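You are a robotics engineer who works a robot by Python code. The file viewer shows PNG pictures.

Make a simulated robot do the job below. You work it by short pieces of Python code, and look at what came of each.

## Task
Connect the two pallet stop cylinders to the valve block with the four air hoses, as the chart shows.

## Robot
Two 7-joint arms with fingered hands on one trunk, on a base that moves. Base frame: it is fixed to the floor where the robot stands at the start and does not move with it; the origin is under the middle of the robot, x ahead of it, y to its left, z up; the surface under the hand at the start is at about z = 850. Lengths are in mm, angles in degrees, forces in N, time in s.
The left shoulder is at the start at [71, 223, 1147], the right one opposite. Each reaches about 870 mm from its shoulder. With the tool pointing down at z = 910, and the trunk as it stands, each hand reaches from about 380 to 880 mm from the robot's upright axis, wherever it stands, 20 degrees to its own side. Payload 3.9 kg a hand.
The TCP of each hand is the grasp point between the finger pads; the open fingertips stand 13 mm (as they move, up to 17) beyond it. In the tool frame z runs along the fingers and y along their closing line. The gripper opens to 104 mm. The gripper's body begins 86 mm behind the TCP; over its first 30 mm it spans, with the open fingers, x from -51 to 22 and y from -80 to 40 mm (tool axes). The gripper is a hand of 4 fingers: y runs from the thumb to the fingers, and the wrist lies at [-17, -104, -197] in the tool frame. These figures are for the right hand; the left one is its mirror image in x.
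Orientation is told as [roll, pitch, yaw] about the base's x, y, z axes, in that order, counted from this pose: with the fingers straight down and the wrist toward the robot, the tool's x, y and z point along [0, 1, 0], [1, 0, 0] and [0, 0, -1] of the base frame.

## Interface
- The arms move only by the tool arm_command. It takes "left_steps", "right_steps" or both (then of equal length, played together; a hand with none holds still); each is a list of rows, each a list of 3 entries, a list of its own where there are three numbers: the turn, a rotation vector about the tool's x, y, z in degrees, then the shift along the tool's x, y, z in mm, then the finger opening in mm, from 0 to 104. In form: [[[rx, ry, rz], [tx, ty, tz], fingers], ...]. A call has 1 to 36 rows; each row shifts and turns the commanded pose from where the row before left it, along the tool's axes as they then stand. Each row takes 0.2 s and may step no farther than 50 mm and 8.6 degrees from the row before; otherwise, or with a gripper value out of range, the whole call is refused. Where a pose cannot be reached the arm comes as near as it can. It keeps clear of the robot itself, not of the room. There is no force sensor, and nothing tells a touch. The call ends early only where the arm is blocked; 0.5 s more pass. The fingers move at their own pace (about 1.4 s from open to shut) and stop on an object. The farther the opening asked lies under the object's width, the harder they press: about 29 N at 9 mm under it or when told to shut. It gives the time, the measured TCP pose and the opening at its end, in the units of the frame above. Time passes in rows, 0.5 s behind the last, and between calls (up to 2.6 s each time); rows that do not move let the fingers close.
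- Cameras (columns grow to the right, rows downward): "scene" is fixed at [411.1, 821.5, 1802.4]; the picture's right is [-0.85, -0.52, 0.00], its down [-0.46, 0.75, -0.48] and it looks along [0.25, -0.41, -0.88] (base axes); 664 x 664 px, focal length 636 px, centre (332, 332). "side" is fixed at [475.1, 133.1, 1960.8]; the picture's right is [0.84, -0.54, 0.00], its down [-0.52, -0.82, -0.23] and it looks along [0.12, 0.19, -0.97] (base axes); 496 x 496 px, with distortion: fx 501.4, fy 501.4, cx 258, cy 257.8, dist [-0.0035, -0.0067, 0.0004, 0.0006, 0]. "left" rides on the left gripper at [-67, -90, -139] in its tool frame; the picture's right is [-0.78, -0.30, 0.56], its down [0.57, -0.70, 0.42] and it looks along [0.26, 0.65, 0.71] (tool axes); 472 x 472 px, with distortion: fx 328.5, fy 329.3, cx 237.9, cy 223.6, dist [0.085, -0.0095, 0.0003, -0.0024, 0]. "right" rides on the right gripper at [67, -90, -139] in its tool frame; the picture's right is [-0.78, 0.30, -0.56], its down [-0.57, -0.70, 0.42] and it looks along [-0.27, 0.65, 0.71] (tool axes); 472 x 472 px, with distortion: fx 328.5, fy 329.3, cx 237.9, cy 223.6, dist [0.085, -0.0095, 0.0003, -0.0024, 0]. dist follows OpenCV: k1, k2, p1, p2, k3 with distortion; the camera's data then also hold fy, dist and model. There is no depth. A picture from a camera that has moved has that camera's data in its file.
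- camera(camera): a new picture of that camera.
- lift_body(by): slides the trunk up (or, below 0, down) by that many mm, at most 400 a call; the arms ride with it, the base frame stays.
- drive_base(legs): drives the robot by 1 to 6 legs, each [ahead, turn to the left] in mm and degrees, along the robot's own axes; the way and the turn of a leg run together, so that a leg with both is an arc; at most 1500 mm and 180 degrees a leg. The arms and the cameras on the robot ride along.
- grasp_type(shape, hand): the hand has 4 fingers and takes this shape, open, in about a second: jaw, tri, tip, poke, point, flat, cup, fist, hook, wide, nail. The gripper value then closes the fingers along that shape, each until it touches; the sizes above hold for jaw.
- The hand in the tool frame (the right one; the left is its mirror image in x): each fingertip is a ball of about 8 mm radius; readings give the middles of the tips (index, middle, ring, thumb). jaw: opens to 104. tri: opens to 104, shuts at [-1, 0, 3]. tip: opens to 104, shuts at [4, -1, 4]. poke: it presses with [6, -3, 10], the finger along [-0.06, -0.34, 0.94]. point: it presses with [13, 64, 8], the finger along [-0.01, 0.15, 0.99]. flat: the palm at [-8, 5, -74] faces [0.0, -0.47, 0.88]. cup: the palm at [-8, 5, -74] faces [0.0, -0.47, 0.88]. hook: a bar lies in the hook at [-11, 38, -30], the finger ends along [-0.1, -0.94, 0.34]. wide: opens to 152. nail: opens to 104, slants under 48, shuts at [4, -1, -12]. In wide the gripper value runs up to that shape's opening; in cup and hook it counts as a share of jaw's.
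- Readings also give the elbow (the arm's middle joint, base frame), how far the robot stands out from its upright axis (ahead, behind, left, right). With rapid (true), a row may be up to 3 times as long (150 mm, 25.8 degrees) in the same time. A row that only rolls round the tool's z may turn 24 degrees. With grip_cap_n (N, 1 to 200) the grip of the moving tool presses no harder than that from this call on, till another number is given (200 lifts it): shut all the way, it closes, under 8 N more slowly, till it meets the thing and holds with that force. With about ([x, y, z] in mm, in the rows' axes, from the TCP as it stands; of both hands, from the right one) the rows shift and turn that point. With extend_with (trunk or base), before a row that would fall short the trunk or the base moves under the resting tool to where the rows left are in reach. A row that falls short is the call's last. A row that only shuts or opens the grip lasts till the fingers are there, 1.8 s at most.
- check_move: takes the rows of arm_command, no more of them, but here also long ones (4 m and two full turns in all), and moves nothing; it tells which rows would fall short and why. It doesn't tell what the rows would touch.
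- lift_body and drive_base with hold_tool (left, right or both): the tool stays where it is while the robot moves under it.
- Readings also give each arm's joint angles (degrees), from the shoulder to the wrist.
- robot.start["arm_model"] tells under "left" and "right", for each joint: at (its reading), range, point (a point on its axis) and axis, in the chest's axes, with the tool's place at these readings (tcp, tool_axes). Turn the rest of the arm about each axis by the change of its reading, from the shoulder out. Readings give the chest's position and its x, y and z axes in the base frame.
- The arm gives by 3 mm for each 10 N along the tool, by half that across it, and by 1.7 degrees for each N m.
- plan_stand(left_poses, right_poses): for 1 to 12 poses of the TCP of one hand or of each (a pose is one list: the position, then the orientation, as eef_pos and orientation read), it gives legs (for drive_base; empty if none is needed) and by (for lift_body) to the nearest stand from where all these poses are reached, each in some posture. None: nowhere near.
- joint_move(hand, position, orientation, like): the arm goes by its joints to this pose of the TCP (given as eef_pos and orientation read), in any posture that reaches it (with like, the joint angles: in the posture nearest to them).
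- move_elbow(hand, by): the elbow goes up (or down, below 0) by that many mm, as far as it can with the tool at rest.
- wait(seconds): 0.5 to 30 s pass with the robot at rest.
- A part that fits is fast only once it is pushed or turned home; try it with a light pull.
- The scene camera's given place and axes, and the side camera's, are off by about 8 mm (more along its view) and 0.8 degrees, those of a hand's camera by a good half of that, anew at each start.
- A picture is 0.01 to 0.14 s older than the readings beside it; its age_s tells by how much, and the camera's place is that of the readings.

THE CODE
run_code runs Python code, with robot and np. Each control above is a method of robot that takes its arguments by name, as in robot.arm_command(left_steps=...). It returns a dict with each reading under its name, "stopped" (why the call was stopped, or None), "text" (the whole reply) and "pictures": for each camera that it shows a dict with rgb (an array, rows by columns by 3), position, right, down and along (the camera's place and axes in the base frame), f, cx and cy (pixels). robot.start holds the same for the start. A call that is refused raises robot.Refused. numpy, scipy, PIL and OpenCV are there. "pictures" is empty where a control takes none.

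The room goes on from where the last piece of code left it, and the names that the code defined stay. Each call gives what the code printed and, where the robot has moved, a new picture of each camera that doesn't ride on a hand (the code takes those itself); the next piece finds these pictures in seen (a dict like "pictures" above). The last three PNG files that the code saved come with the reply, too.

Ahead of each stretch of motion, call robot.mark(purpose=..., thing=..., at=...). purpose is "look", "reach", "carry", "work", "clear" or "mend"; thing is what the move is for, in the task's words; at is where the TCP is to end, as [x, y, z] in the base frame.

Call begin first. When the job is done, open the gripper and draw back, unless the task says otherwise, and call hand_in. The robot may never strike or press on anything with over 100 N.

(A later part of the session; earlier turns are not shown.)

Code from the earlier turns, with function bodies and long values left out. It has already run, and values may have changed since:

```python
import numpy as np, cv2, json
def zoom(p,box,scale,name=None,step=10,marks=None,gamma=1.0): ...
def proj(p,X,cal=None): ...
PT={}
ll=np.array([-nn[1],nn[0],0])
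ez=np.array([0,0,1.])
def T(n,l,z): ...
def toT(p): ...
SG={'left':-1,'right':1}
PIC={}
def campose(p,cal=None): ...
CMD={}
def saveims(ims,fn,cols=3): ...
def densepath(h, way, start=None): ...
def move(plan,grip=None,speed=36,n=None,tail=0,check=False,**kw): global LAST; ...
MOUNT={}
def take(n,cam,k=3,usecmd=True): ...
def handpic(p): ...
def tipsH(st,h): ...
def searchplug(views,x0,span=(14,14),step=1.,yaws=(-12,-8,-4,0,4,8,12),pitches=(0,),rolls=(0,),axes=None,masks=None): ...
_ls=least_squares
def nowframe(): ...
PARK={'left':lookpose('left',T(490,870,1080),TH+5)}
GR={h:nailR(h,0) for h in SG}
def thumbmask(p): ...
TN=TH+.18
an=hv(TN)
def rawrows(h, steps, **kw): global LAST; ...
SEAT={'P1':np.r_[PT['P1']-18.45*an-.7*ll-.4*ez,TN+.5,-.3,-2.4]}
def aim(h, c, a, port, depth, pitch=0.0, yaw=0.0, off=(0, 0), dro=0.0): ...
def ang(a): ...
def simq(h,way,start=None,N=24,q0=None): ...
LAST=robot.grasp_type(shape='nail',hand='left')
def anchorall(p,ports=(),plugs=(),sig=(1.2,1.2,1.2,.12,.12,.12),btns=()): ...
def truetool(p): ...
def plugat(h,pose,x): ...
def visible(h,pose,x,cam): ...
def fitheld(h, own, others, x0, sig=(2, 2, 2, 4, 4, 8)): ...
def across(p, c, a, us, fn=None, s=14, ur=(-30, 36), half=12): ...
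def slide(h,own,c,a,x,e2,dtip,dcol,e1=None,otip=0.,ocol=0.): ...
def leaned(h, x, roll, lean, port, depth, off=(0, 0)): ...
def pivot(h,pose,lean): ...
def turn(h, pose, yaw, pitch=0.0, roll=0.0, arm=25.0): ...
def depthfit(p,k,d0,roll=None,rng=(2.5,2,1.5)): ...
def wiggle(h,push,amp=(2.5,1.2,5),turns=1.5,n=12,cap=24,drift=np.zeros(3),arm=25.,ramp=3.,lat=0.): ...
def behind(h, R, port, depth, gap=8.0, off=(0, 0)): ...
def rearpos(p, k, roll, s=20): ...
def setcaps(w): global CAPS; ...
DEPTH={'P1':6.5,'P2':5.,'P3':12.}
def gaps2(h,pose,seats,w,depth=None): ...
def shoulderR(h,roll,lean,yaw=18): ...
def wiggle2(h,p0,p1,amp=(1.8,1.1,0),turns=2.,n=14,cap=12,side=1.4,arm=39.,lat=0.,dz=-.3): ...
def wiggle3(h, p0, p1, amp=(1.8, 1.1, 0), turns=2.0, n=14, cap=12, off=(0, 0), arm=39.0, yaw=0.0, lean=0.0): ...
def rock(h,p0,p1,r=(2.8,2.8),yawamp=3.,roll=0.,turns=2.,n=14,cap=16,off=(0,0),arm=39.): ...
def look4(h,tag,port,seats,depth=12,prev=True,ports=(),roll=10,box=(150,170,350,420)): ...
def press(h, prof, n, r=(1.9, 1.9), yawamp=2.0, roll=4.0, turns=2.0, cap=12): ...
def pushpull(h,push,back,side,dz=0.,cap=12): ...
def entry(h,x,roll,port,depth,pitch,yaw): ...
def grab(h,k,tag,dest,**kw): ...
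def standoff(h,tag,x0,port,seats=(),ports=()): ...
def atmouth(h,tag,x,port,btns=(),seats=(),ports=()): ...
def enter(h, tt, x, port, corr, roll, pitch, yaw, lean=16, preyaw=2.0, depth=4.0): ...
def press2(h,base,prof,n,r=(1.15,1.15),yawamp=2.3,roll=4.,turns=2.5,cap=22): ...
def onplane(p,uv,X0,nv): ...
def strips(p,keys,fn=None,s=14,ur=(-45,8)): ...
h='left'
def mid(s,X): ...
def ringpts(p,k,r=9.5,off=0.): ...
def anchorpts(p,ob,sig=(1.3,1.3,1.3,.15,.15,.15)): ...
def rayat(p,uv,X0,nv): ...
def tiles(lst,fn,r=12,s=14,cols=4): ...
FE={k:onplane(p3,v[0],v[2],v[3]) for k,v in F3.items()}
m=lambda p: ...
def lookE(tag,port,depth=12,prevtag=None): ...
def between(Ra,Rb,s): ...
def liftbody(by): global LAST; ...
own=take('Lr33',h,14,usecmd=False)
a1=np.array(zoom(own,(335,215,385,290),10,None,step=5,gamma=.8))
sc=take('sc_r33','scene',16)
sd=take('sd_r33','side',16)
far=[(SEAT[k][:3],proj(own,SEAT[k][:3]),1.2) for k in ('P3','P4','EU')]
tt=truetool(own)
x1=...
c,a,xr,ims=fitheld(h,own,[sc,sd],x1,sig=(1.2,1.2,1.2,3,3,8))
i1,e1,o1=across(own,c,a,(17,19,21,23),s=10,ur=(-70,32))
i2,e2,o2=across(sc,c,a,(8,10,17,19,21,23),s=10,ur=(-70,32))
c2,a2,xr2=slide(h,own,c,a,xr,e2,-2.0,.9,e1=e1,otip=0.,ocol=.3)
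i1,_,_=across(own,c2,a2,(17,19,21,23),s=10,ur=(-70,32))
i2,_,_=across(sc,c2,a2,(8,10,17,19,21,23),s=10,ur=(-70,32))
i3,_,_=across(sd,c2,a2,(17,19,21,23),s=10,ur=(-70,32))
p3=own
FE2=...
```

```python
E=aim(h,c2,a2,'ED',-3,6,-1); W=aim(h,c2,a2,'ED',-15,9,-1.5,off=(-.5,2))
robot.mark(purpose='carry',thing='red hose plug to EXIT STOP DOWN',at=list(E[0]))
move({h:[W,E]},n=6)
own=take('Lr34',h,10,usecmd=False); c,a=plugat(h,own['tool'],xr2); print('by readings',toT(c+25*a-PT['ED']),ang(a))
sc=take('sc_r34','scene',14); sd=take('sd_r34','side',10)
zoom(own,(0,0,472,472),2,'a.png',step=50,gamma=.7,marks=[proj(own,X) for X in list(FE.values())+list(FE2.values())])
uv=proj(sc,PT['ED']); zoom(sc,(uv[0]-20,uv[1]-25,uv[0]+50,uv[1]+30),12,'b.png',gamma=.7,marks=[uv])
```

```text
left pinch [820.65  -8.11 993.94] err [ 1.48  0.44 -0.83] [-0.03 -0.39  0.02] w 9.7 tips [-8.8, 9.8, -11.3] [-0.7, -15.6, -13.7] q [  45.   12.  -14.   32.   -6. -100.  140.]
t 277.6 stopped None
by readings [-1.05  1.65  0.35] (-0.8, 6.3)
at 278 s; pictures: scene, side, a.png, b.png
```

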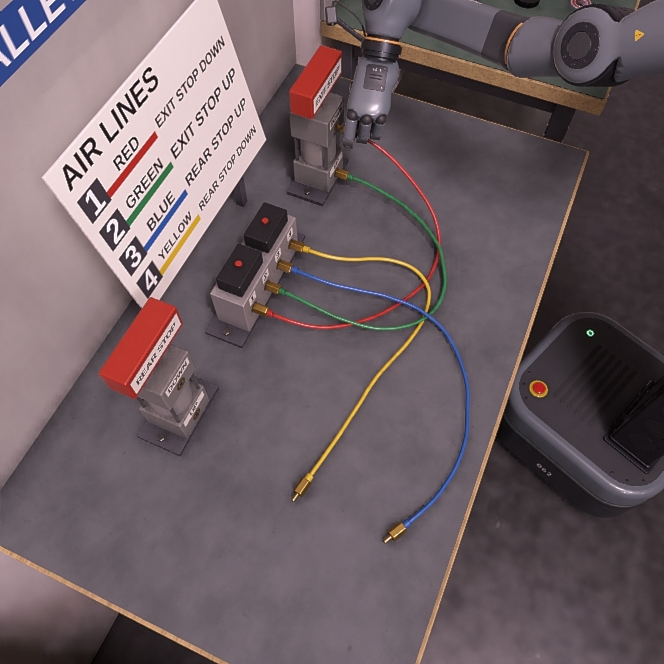

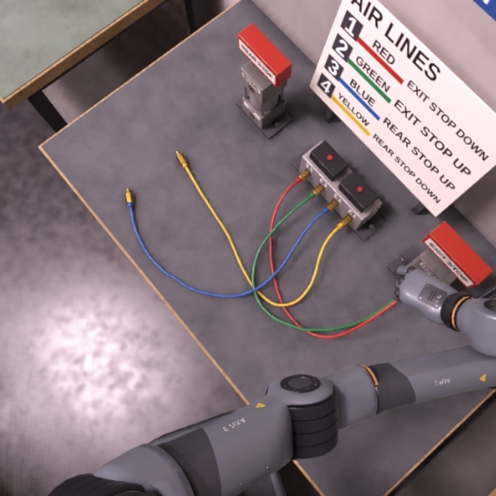

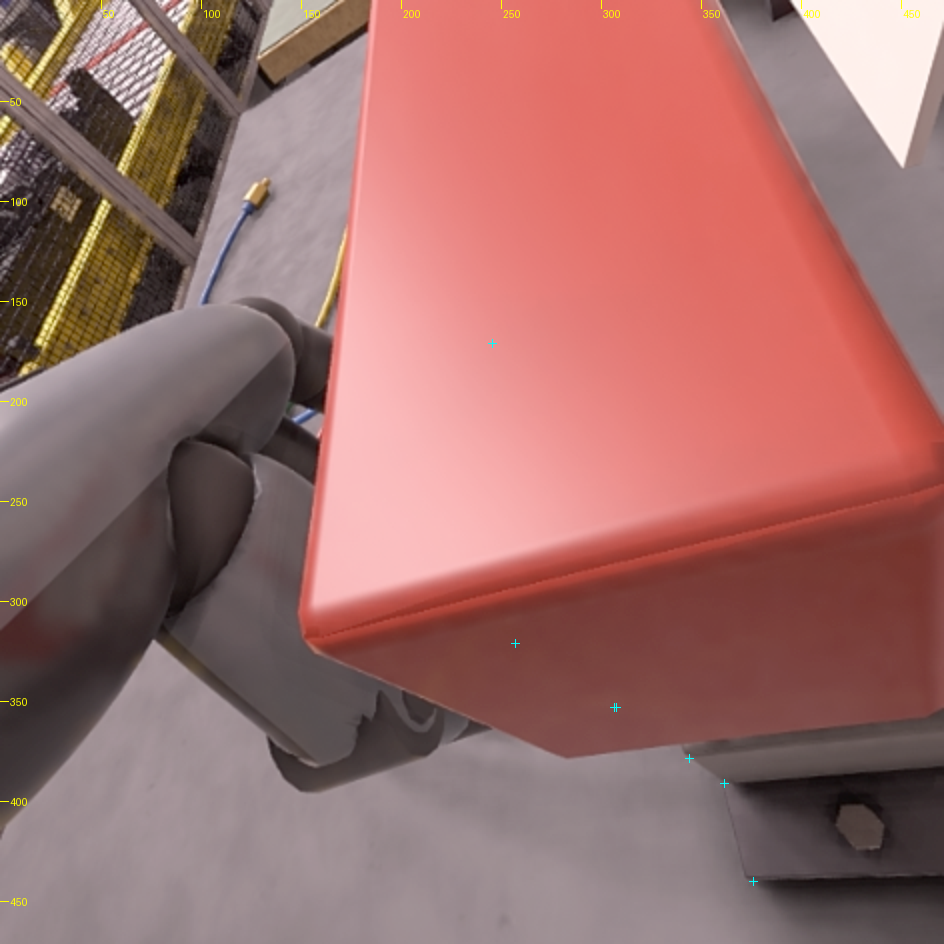

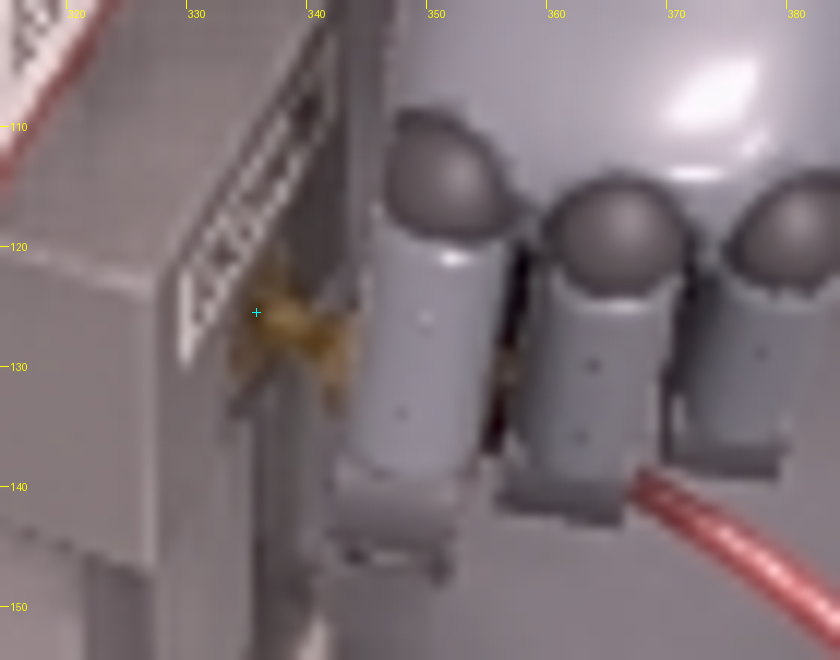

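```python
own['dev']=p3['dev'].copy(); tt=truetool(own); c,a=plugat(h,tt,xr2); print('carried anchor',toT(c+25*a-PT['ED']),ang(a))
i2,e2,o=across(sc,c,a,(9,11,15,17,19,21),s=10,ur=(-70,32)); 
cc=PT['ED']-26.3*an; i3,_,o=across(sc,cc,an,(15,17,19,21,23),s=10,ur=(-70,32)); saveims([i2,i3],'a.png',1)
tiles([(own,proj(own,FE[k])) for k in ('loTop','loBot','plate')]+[(p3,proj(p3,FE[k])) for k in ('loTop','loBot','plate')],'b.png',r=12,s=16,cols=3)
```

```text
carried anchor [-1.23  0.79  0.12] (-0.8, 6.2)
across sc_r34 dir [-0.08 -0.73  0.67] [(9, -3.08, 7.7), (11, -2.31, 9.2), (15, 0.28, 6.5), (17, 0.25, 5.8), (19, 0.37, 6.5), (21, 0.56, 8.2)]
across sc_r34 dir [ 0.   -0.72  0.7 ] [(15, -1.14, 7.0), (17, -1.01, 6.1), (19, -0.56, 6.5), (21, 0.03, 8.6), (23, -0.47, 7.1)]
at 278 s; pictures: a.png, b.png
```

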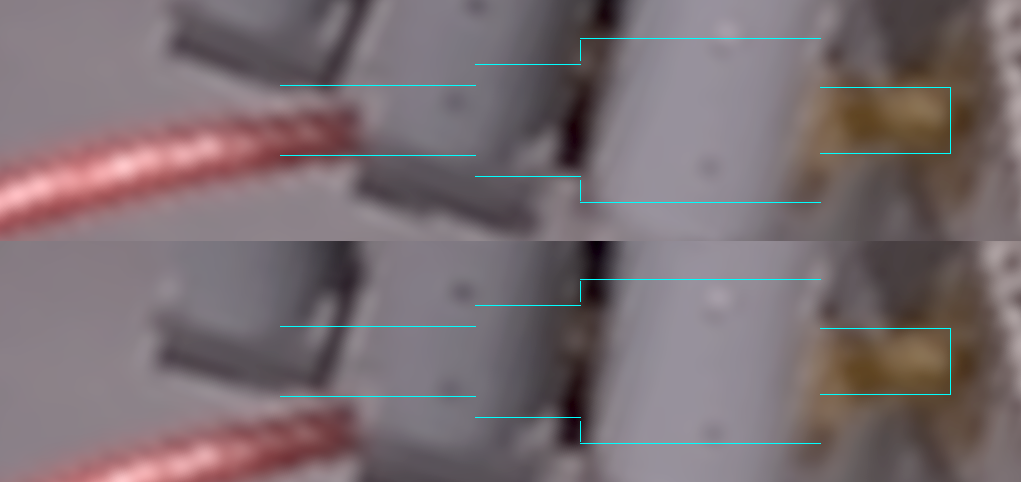

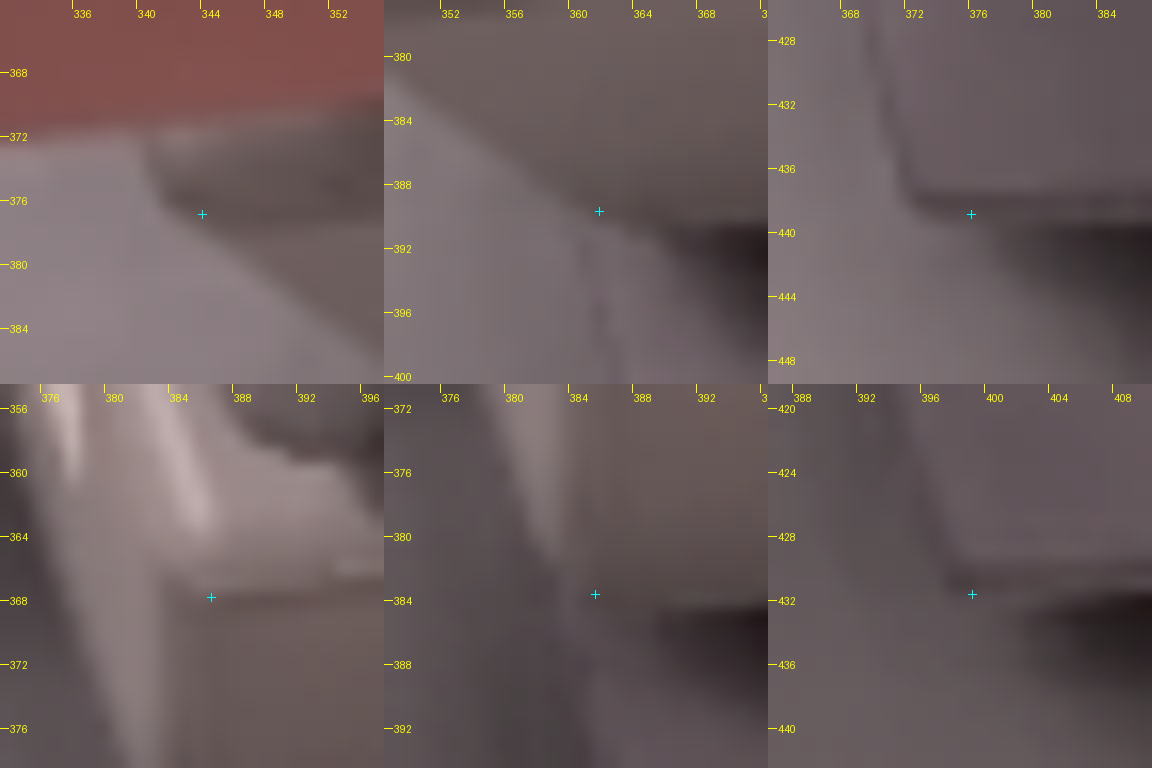

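```python
for lean in (18,21): print(lean,gaps2(h,leaned(h,xr2,-3,lean,'ED',12),[],8),gaps2(h,leaned(h,xr2,-3,lean,'ED',14),[],8))
robot.mark(purpose='work',thing='red hose plug into EXIT STOP DOWN',at=list(leaned(h,xr2,-3,20,'ED',4)[0]))
enter(h,tt,xr2,'ED',(-.3,.3),-3,4,-.5,lean=20,preyaw=0.)
own=take('Lr35',h,8,usecmd=False); sc=take('sc_r35','scene',12)
print('tips',tipsH(LAST,h).round(1).tolist())
zoom(own,(0,0,472,472),2,'a.png',step=50,gamma=.7,marks=[proj(own,X) for X in list(FE.values())+list(FE2.values())])
cc=PT['ED']-22.5*an
saveims([across(own,cc,an,(),s=10,ur=(-70,32))[0],across(sc,cc,an,(5,8,15,17,19),s=10,ur=(-70,32))[0]],'b.png',1)
```

```text
18 {'Ehi': (1.6, 6), 'chart': 88.7} {'Ehi': (-0.4, 6), 'chart': 86.7}
21 {'Ehi': (2.1, 6), 'chart': 98.2} {'Ehi': (0.1, 6), 'chart': 96.2}
left pinch [825.08  -9.53 995.48] err [-0.14  0.28 -1.5 ] [-0.08  0.28 -0.22] w 8.9 tips [-8.8, 9.8, -11.3] [-0.6, -15.2, -12.6] q [ 35.  12. -14.  49. -13. -98. 149.]
t 279.3 stopped None
tips [[4.8, 10.8, -0.7], [-3.4, -14.2, 0.6]]
across Lr35 dir [-0.    0.9   0.43] []
across sc_r35 dir [ 0.   -0.72  0.7 ] [(5, 0.33, 8.2), (8, -2.34, 4.9), (15, -0.89, 6.8), (17, -0.6, 6.7), (19, -0.41, 6.7)]
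at 279 s; pictures: scene, side, a.png, b.png
```

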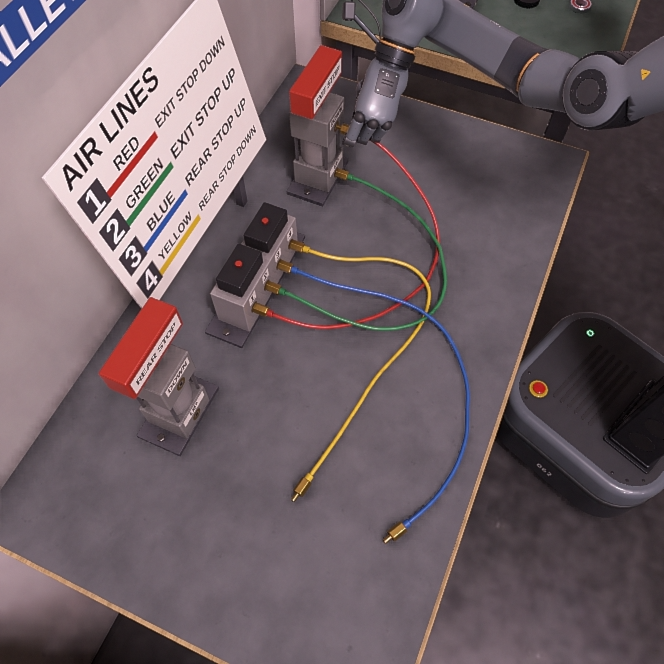

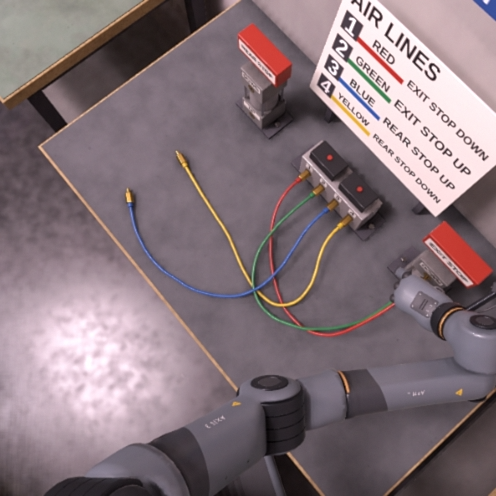

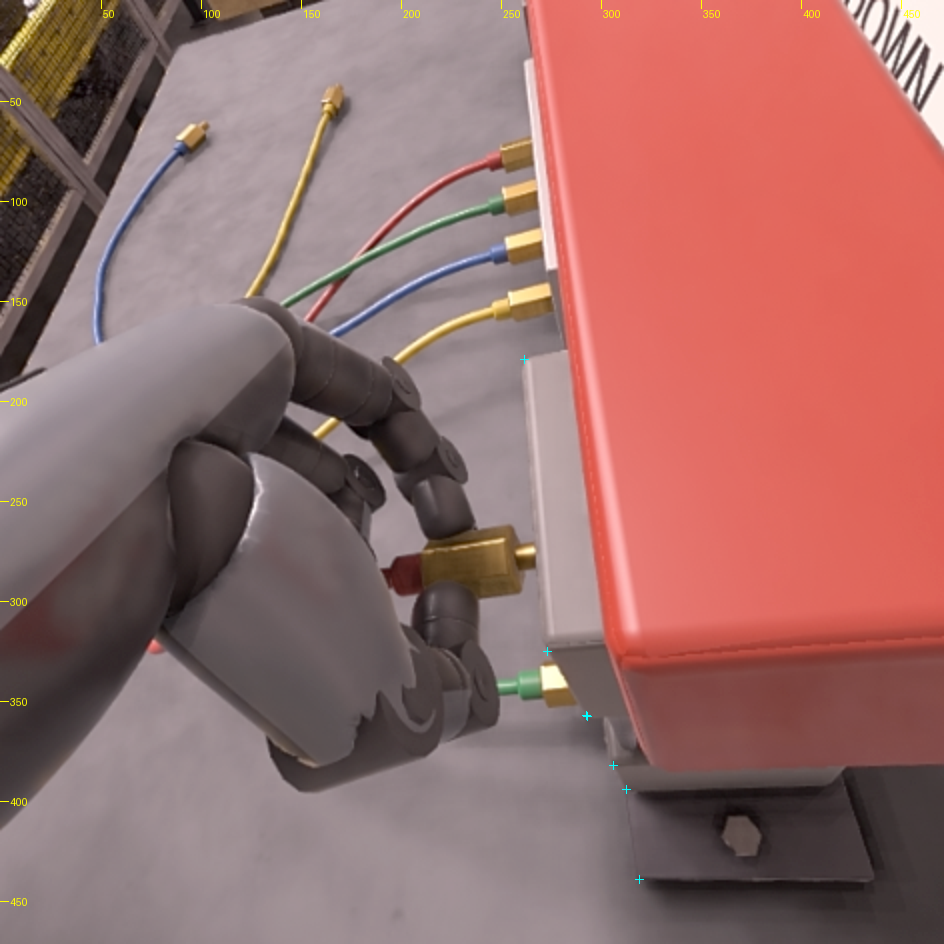

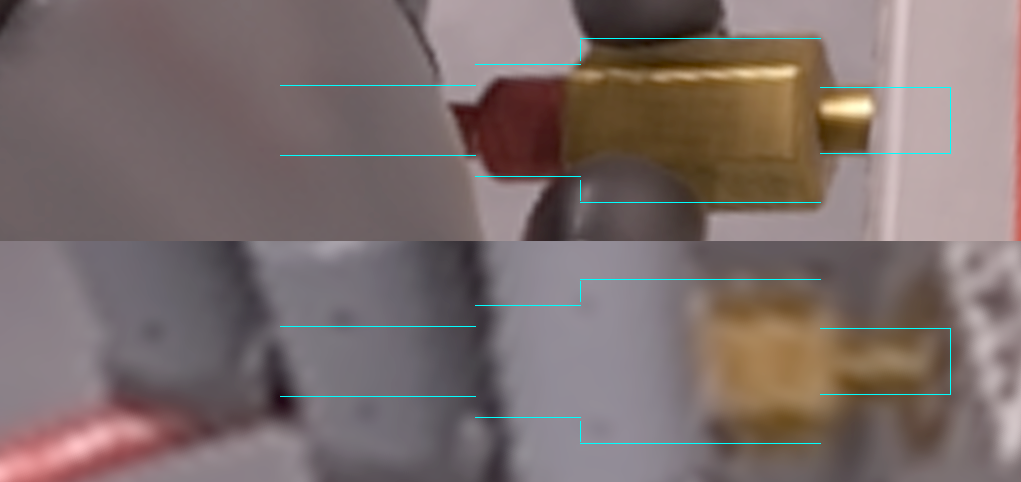

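```python
robot.mark(purpose='work',thing='red hose plug into EXIT STOP DOWN',at=list(CMD[h][0]+14*an))
press2(h,CMD[h],[(.15,2,.1,1.5),(.45,7,0,2.2),(.92,13,-.1,2.8),(1,13,-.1,2.8)],22,r=(1.3,1.3),turns=3.7,cap=24)
def lookD(tag,port,depth=12,seats=('P2','P3','P4')):
    own=take(h[0].upper()+tag,h,8,usecmd=False); sc=take('sc_'+tag,'scene',12); print('tips',tipsH(LAST,h).round(1).tolist())
    zoom(own,(130,130,370,440),3.2,'a.png',step=20,gamma=.7,marks=[proj(own,X) for X in list(FE.values())+list(FE2.values())])
    cc=PT[port]+(depth-25)*an
    saveims([across(own,cc,an,(),s=10,ur=(-60,32))[0],across(sc,cc,an,(),s=10,ur=(-60,32))[0]],'b.png',1); return own,sc
own,sc=lookD('r36','ED')
```

```text
left pinch [832.07  -9.04 997.78] err [-6.2   0.91 -2.  ] [ 0.23  0.55 -0.02] w 7.8 tips [-8.5, 10.4, -11.8] [0.8, -12.9, -14.1] q [ 38.  12. -15.  43. -11. -96. 150.]
t 284.1 stopped None
tips [[4.5, 11.4, -0.2], [-4.8, -11.9, 2.1]]
across Lr36 dir [-0.    0.9   0.43] []
across sc_r36 dir [ 0.   -0.72  0.7 ] []
at 284 s; pictures: scene, side, a.png, b.png
```

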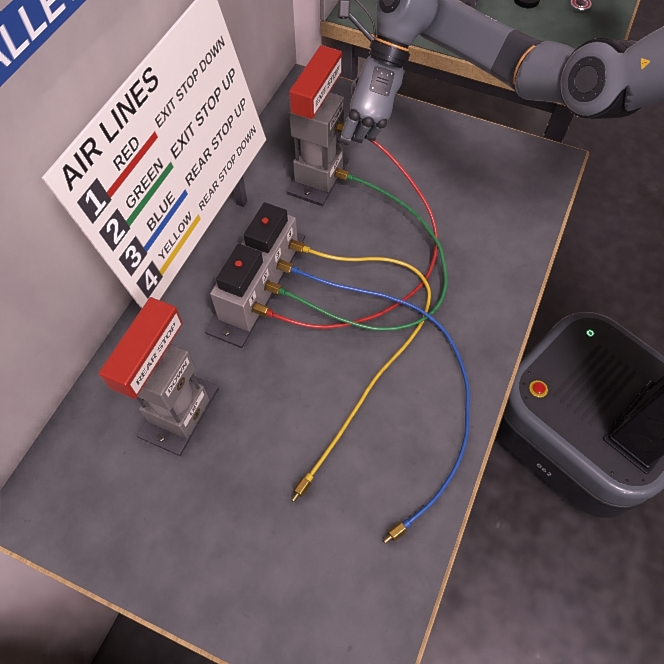

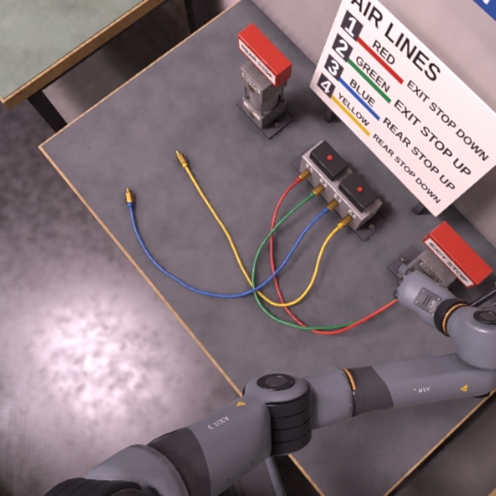

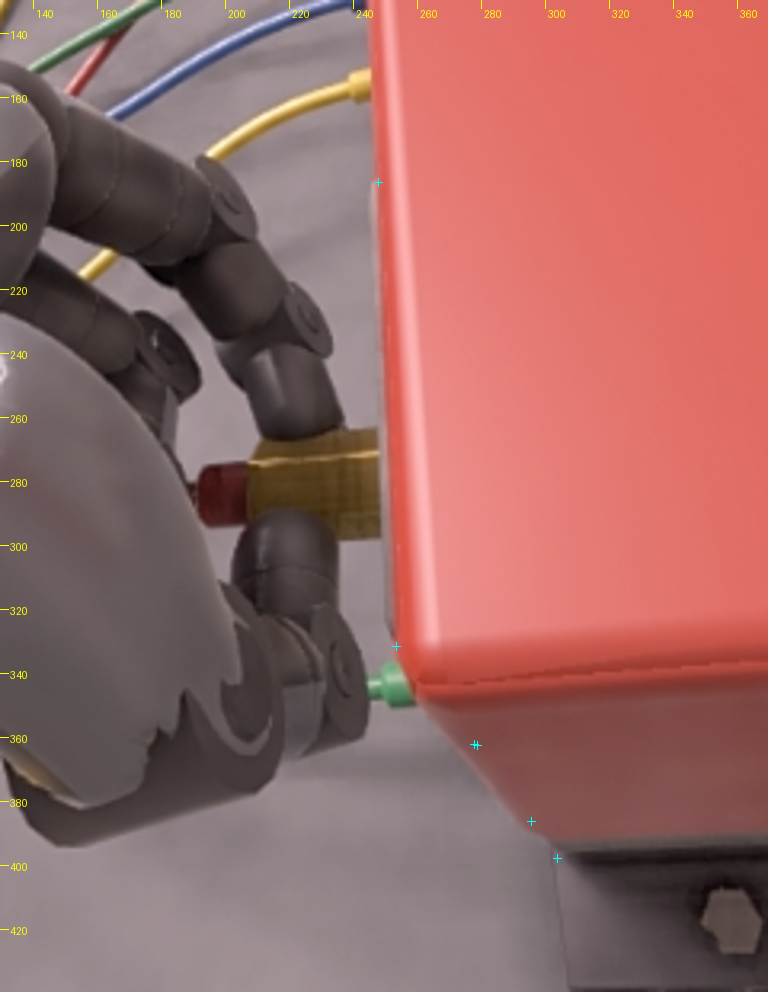

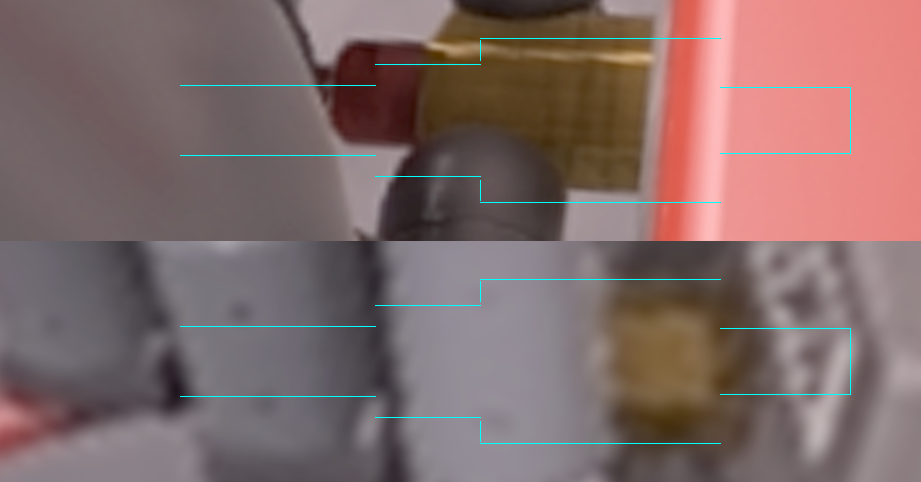

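```python
press2(h,CMD[h],[(.2,.3,-1.6,-.5),(.9,4.,-1.8,-.5),(1,4.,-1.8,-.5)],16,r=(1.3,1.3),turns=2.7,cap=25)
own,sc=lookD('r37','ED')
```

```text
left pinch [837.07 -10.55 996.78] err [-5.17  1.11 -2.5 ] [-0.12  0.37 -0.22] w 7.9 tips [-7.7, 10.5, -10.7] [-0.8, -14.9, -13.1] q [ 40.  12. -15.  41. -11. -95. 149.]
t 287.7 stopped None
tips [[3.7, 11.5, -1.3], [-3.2, -13.9, 1.1]]
across Lr37 dir [-0.    0.9   0.43] []
across sc_r37 dir [ 0.   -0.72  0.7 ] []
at 288 s; pictures: scene, side, a.png, b.png
```

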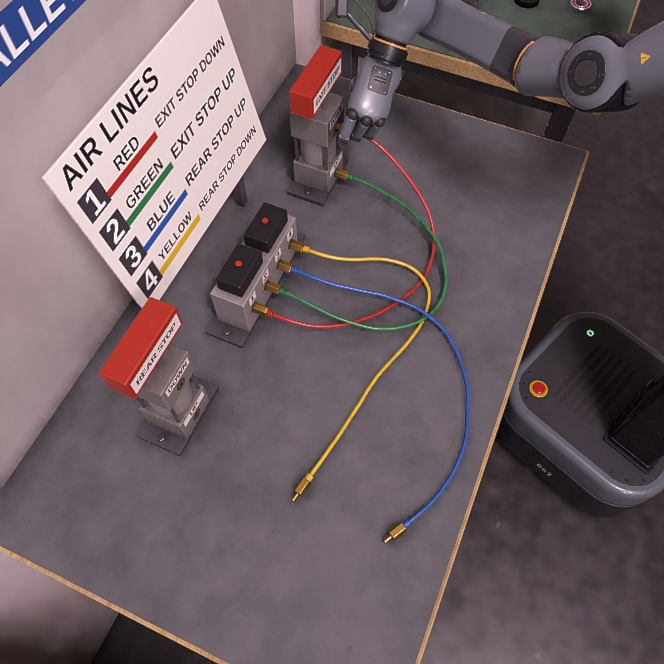

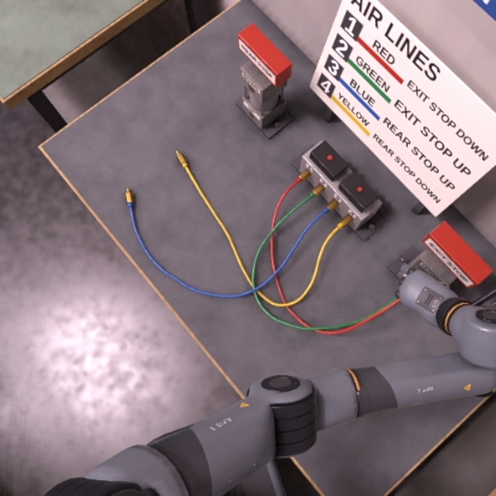

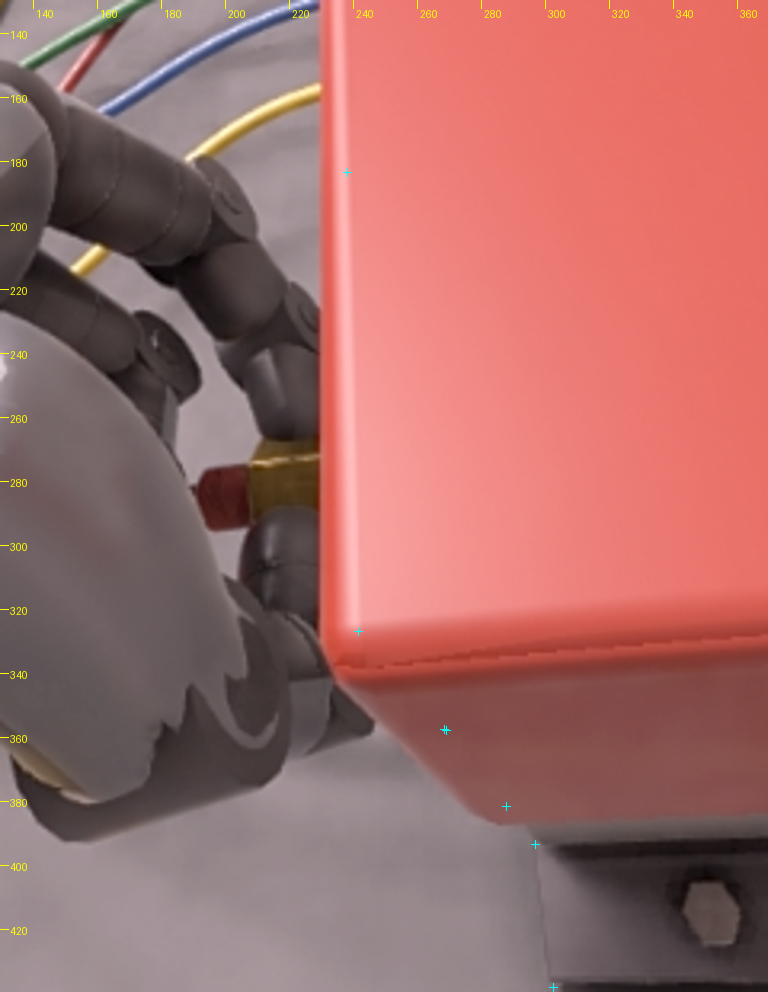

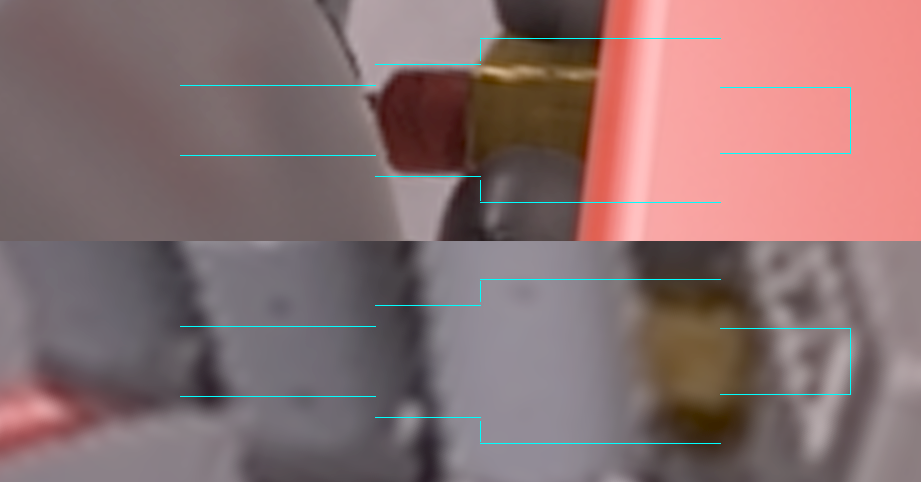

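```python
HC={'Lr34':(156.5,317.5),'Lr35':(311,328),'Lr36':(261,343),'Lr37':(235,337.5)}
tiles([(PIC[k],v) for k,v in HC.items()],'a.png',r=22,s=9)
for k in HC: PIC[k]['dev']=p3['dev'].copy()
X=_ls(lambda X:np.concatenate([proj(PIC[k],X)-HC[k] for k in ('Lr34','Lr35')]),T(870,-70,1098)); print(toT(X.x),X.fun)
for k in HC: print(k,toT(onplane(PIC[k],HC[k],X.x,ez)-X.x),round(rearpos(PIC[k],'ED',20),1))
```

```text
[ 870.19  -69.67 1098.35] [ 0.04  1.86  0.21 -2.06]
Lr34 [-0.05  0.26  0.  ] 11.7
Lr35 [-0.07 -0.3   0.  ] 3.5
Lr36 [ 0.11 -0.63  0.  ] 8.7
Lr37 [ 0.03 -1.27  0.  ] 4.8
at 288 s; pictures: a.png
```

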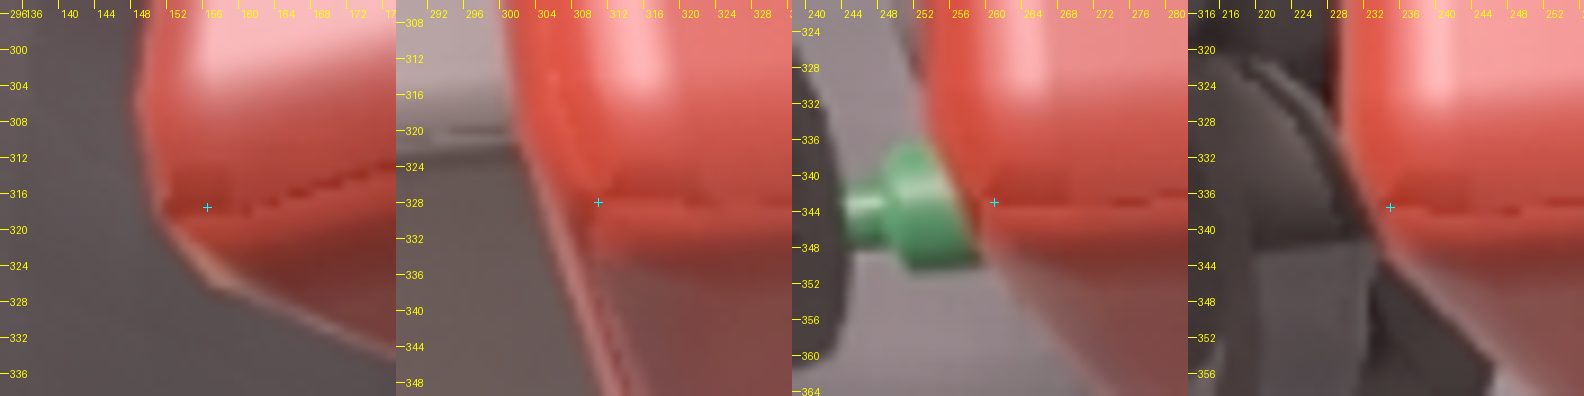

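```python
robot.mark(purpose='work',thing='red hose plug in EXIT STOP DOWN',at=list(CMD[h][0]-9*an))
p,R=CMD[h]; p1=p+1.2*an; p2=p-9*an+.8*ll-1.6*ez
rawrows(h,[(((p+p1)/2,R),0),((p1,R),0),((p1+1e-3*an,R),0),((p1*.65+p2*.35,R),0),((p1*.25+p2*.75,R),0),((p2,R),0)],grip_cap_n=20)
own,sc=lookD('r38','ED')
saveims([np.array(zoom(PIC[k],(180,220,300,380),5,None,step=10,gamma=.8)) for k in ('Lr37','Lr38')],'a.png',2)
```

```text
left pinch [834.43  -9.68 996.08] err [ 1.22  1.2  -1.6 ] [-0.17  0.24 -0.52] w 8.1 tips [-7.5, 10.8, -11.3] [-2.4, -14.1, -13.0] q [ 38.  12. -14.  44. -12. -96. 149.]
t 289.5 stopped None
tips [[3.5, 11.8, -0.7], [-1.6, -13.1, 1.0]]
across Lr38 dir [-0.    0.9   0.43] []
across sc_r38 dir [ 0.   -0.72  0.7 ] []
at 289 s; pictures: scene, side, b.png, a.png
```

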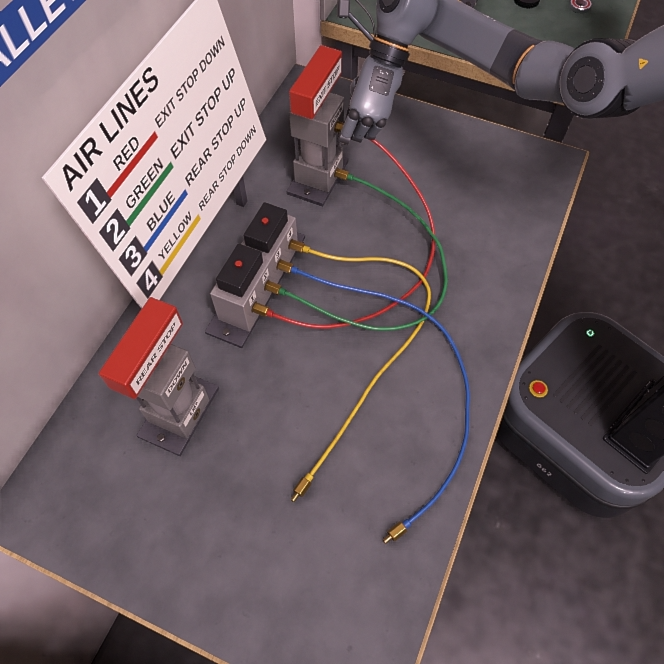

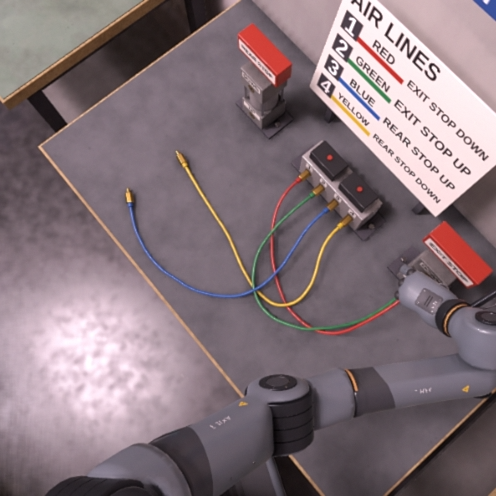

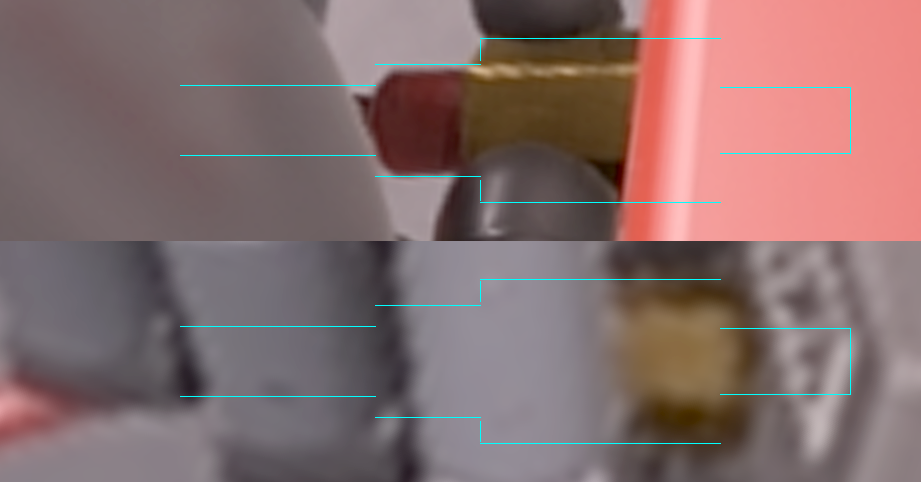

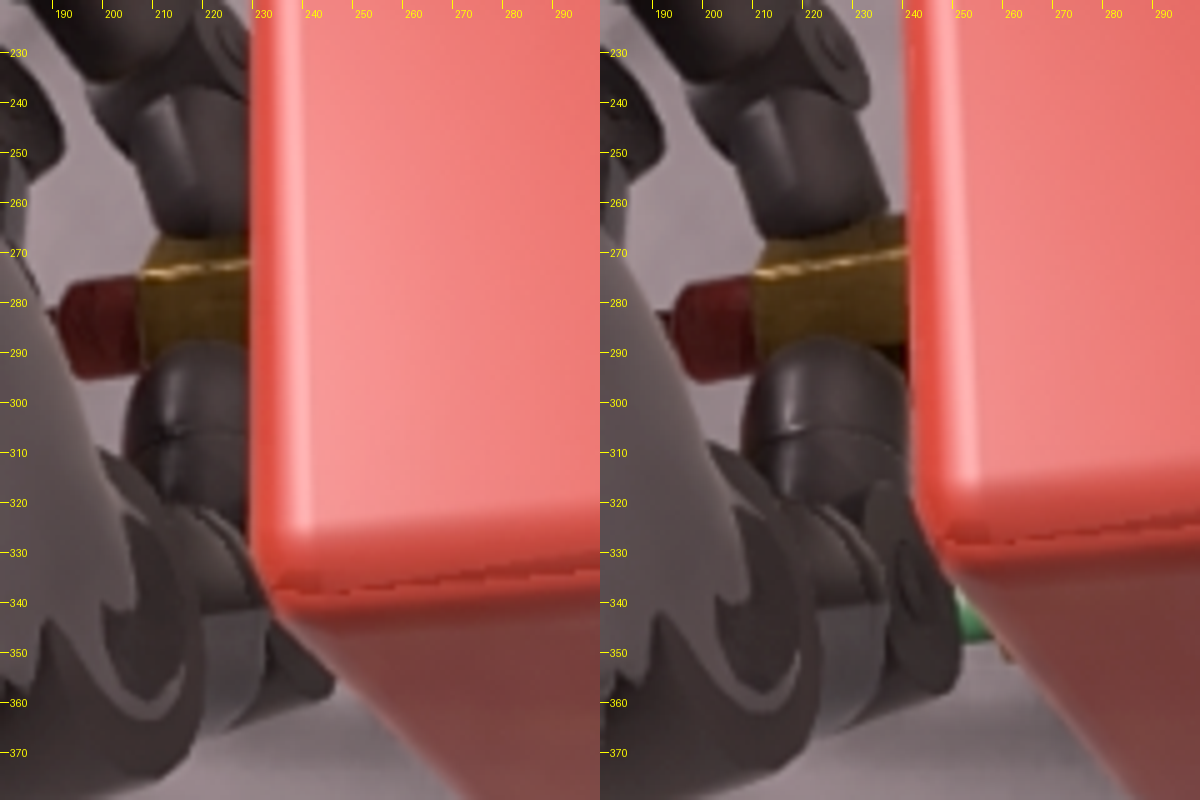

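```python
print(PARK)
DEPTH['ED']=12.; SEAT['ED']=np.r_[PT['ED']-13*an,TN,.3,25.]
B_,Rb=nowframe(); pr,Rr=CMD['right']
Mx=np.diag([1,-1,1.]); Tx=np.diag([-1,1,1.])
park=(B_+Rb@Mx@Rb.T@(pr-B_), Rb@Mx@Rb.T@Rr@Tx); print(toT(park[0]),np.linalg.det(park[1]))
p,R=CMD[h]; up=(R@GR[h].T)@ez
way=[(p+28*up-12*an,R),(T(745,-15,1050),between(R,park[1],.35)),park]; simq(h,way); f,L=densepath(h,way)
for u in np.linspace(0,.4,6): print(round(u,2),gaps2(h,f(u),['ED'],24))
```

```text
{'left': (array([ 543.65,  896.86, 1094.9 ]), array([[ 0.38,  0.33,  0.86],
       [ 0.39, -0.9 ,  0.18],
       [ 0.84,  0.27, -0.47]]))}
[ 617.52   -8.48 1062.59] 1.0000000000000013
  0.12 [  30.   11.  -11.   62.  -18. -105.  145.] 0.0 elbow [ 443.   17. 1206.] tcp [ 805.  -13. 1018.]
  0.25 [  22.   11.  -12.   76.  -22. -107.  133.] 0.0 elbow [ 410.   36. 1184.] tcp [ 778.  -14. 1037.]
  0.38 [  14.   13.  -14.   90.  -24. -105.  119.] 0.0 elbow [ 376.   63. 1169.] tcp [ 752.  -15. 1048.]
  0.50 [   6.   14.  -16.  100.  -24. -102.  109.] 0.0 elbow [ 345.   86. 1161.] tcp [ 726.  -15. 1053.]
  0.62 [ -0.  16. -17. 109. -23. -98.  99.] 0.0 elbow [ 316.  111. 1158.] tcp [ 699.  -14. 1057.]
  0.75 [ -7.  19. -18. 117. -20. -94.  90.] 0.0 elbow [ 288.  136. 1161.] tcp [ 672.  -13. 1060.]
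  0.88 [-13.  23. -18. 124. -17. -89.  82.] 0.0 elbow [ 263.  164. 1170.] tcp [ 645.  -11. 1062.]
  1.00 [-19.  27. -18. 130. -12. -84.  73.] 0.0 elbow [ 239.  192. 1184.] tcp [ 618.   -8. 1063.]
0.0 {'Ehi': (1.6, 6), 'chart': 95.2, 'ED': (2.5, 0)}
0.08 {'chart': 119.0, 'ED': (20.1, 0)}
0.16 {'chart': 142.0, 'ED': (33.9, 0)}
0.24 {'chart': 167.9, 'ED': (45.8, 0)}
0.32 {'chart': 195.8, 'ED': (55.2, 0)}
0.4 {'chart': 223.7, 'ED': (61.8, 0)}
at 289 s; pictures: none, as the robot has not moved
```

```python
robot.mark(purpose='clear',thing='red hose plug in EXIT STOP DOWN',at=list(park[0]))
rawrows(h,[((p+.8*an+.4*ll,R),0),((p+.8*an+.4*ll,R),24)])
move({h:way})
sc=take('sc_r39','scene',16); sd=take('sd_r39','side',16); own=take('Lr39',h,10,usecmd=False)
a=strips(sc,['P1','EU','ED'],s=10); b=strips(sd,['P1','EU','ED'],s=10); saveims([x for pr in zip(a,b) for x in pr],'a.png',2)
zoom(own,(0,0,472,472),1.8,'b.png',step=50,gamma=.7)
```

```text
left pinch [834.43  -9.39 995.88] err [ 0.36  1.1  -1.8 ] [-0.08  0.51 -0.23] w 25.0 tips [-9.3, 18.7, -11.2] [-1.0, -21.0, -12.5] q [ 38.  12. -14.  44. -12. -96. 149.]
t 291.1 stopped None
left pinch [ 618.46  -10.85 1077.16] err [ 0.46 -0.03  2.11] [-0.14  0.17 -0.24] w 24.2 tips [-9.3, 18.7, -11.2] [-1.0, -21.0, -12.5] q [-17.  42. -23. 132.  -4. -84.  86.]
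t 295.0 stopped None
at 295 s; pictures: scene, side, a.png, b.png
```

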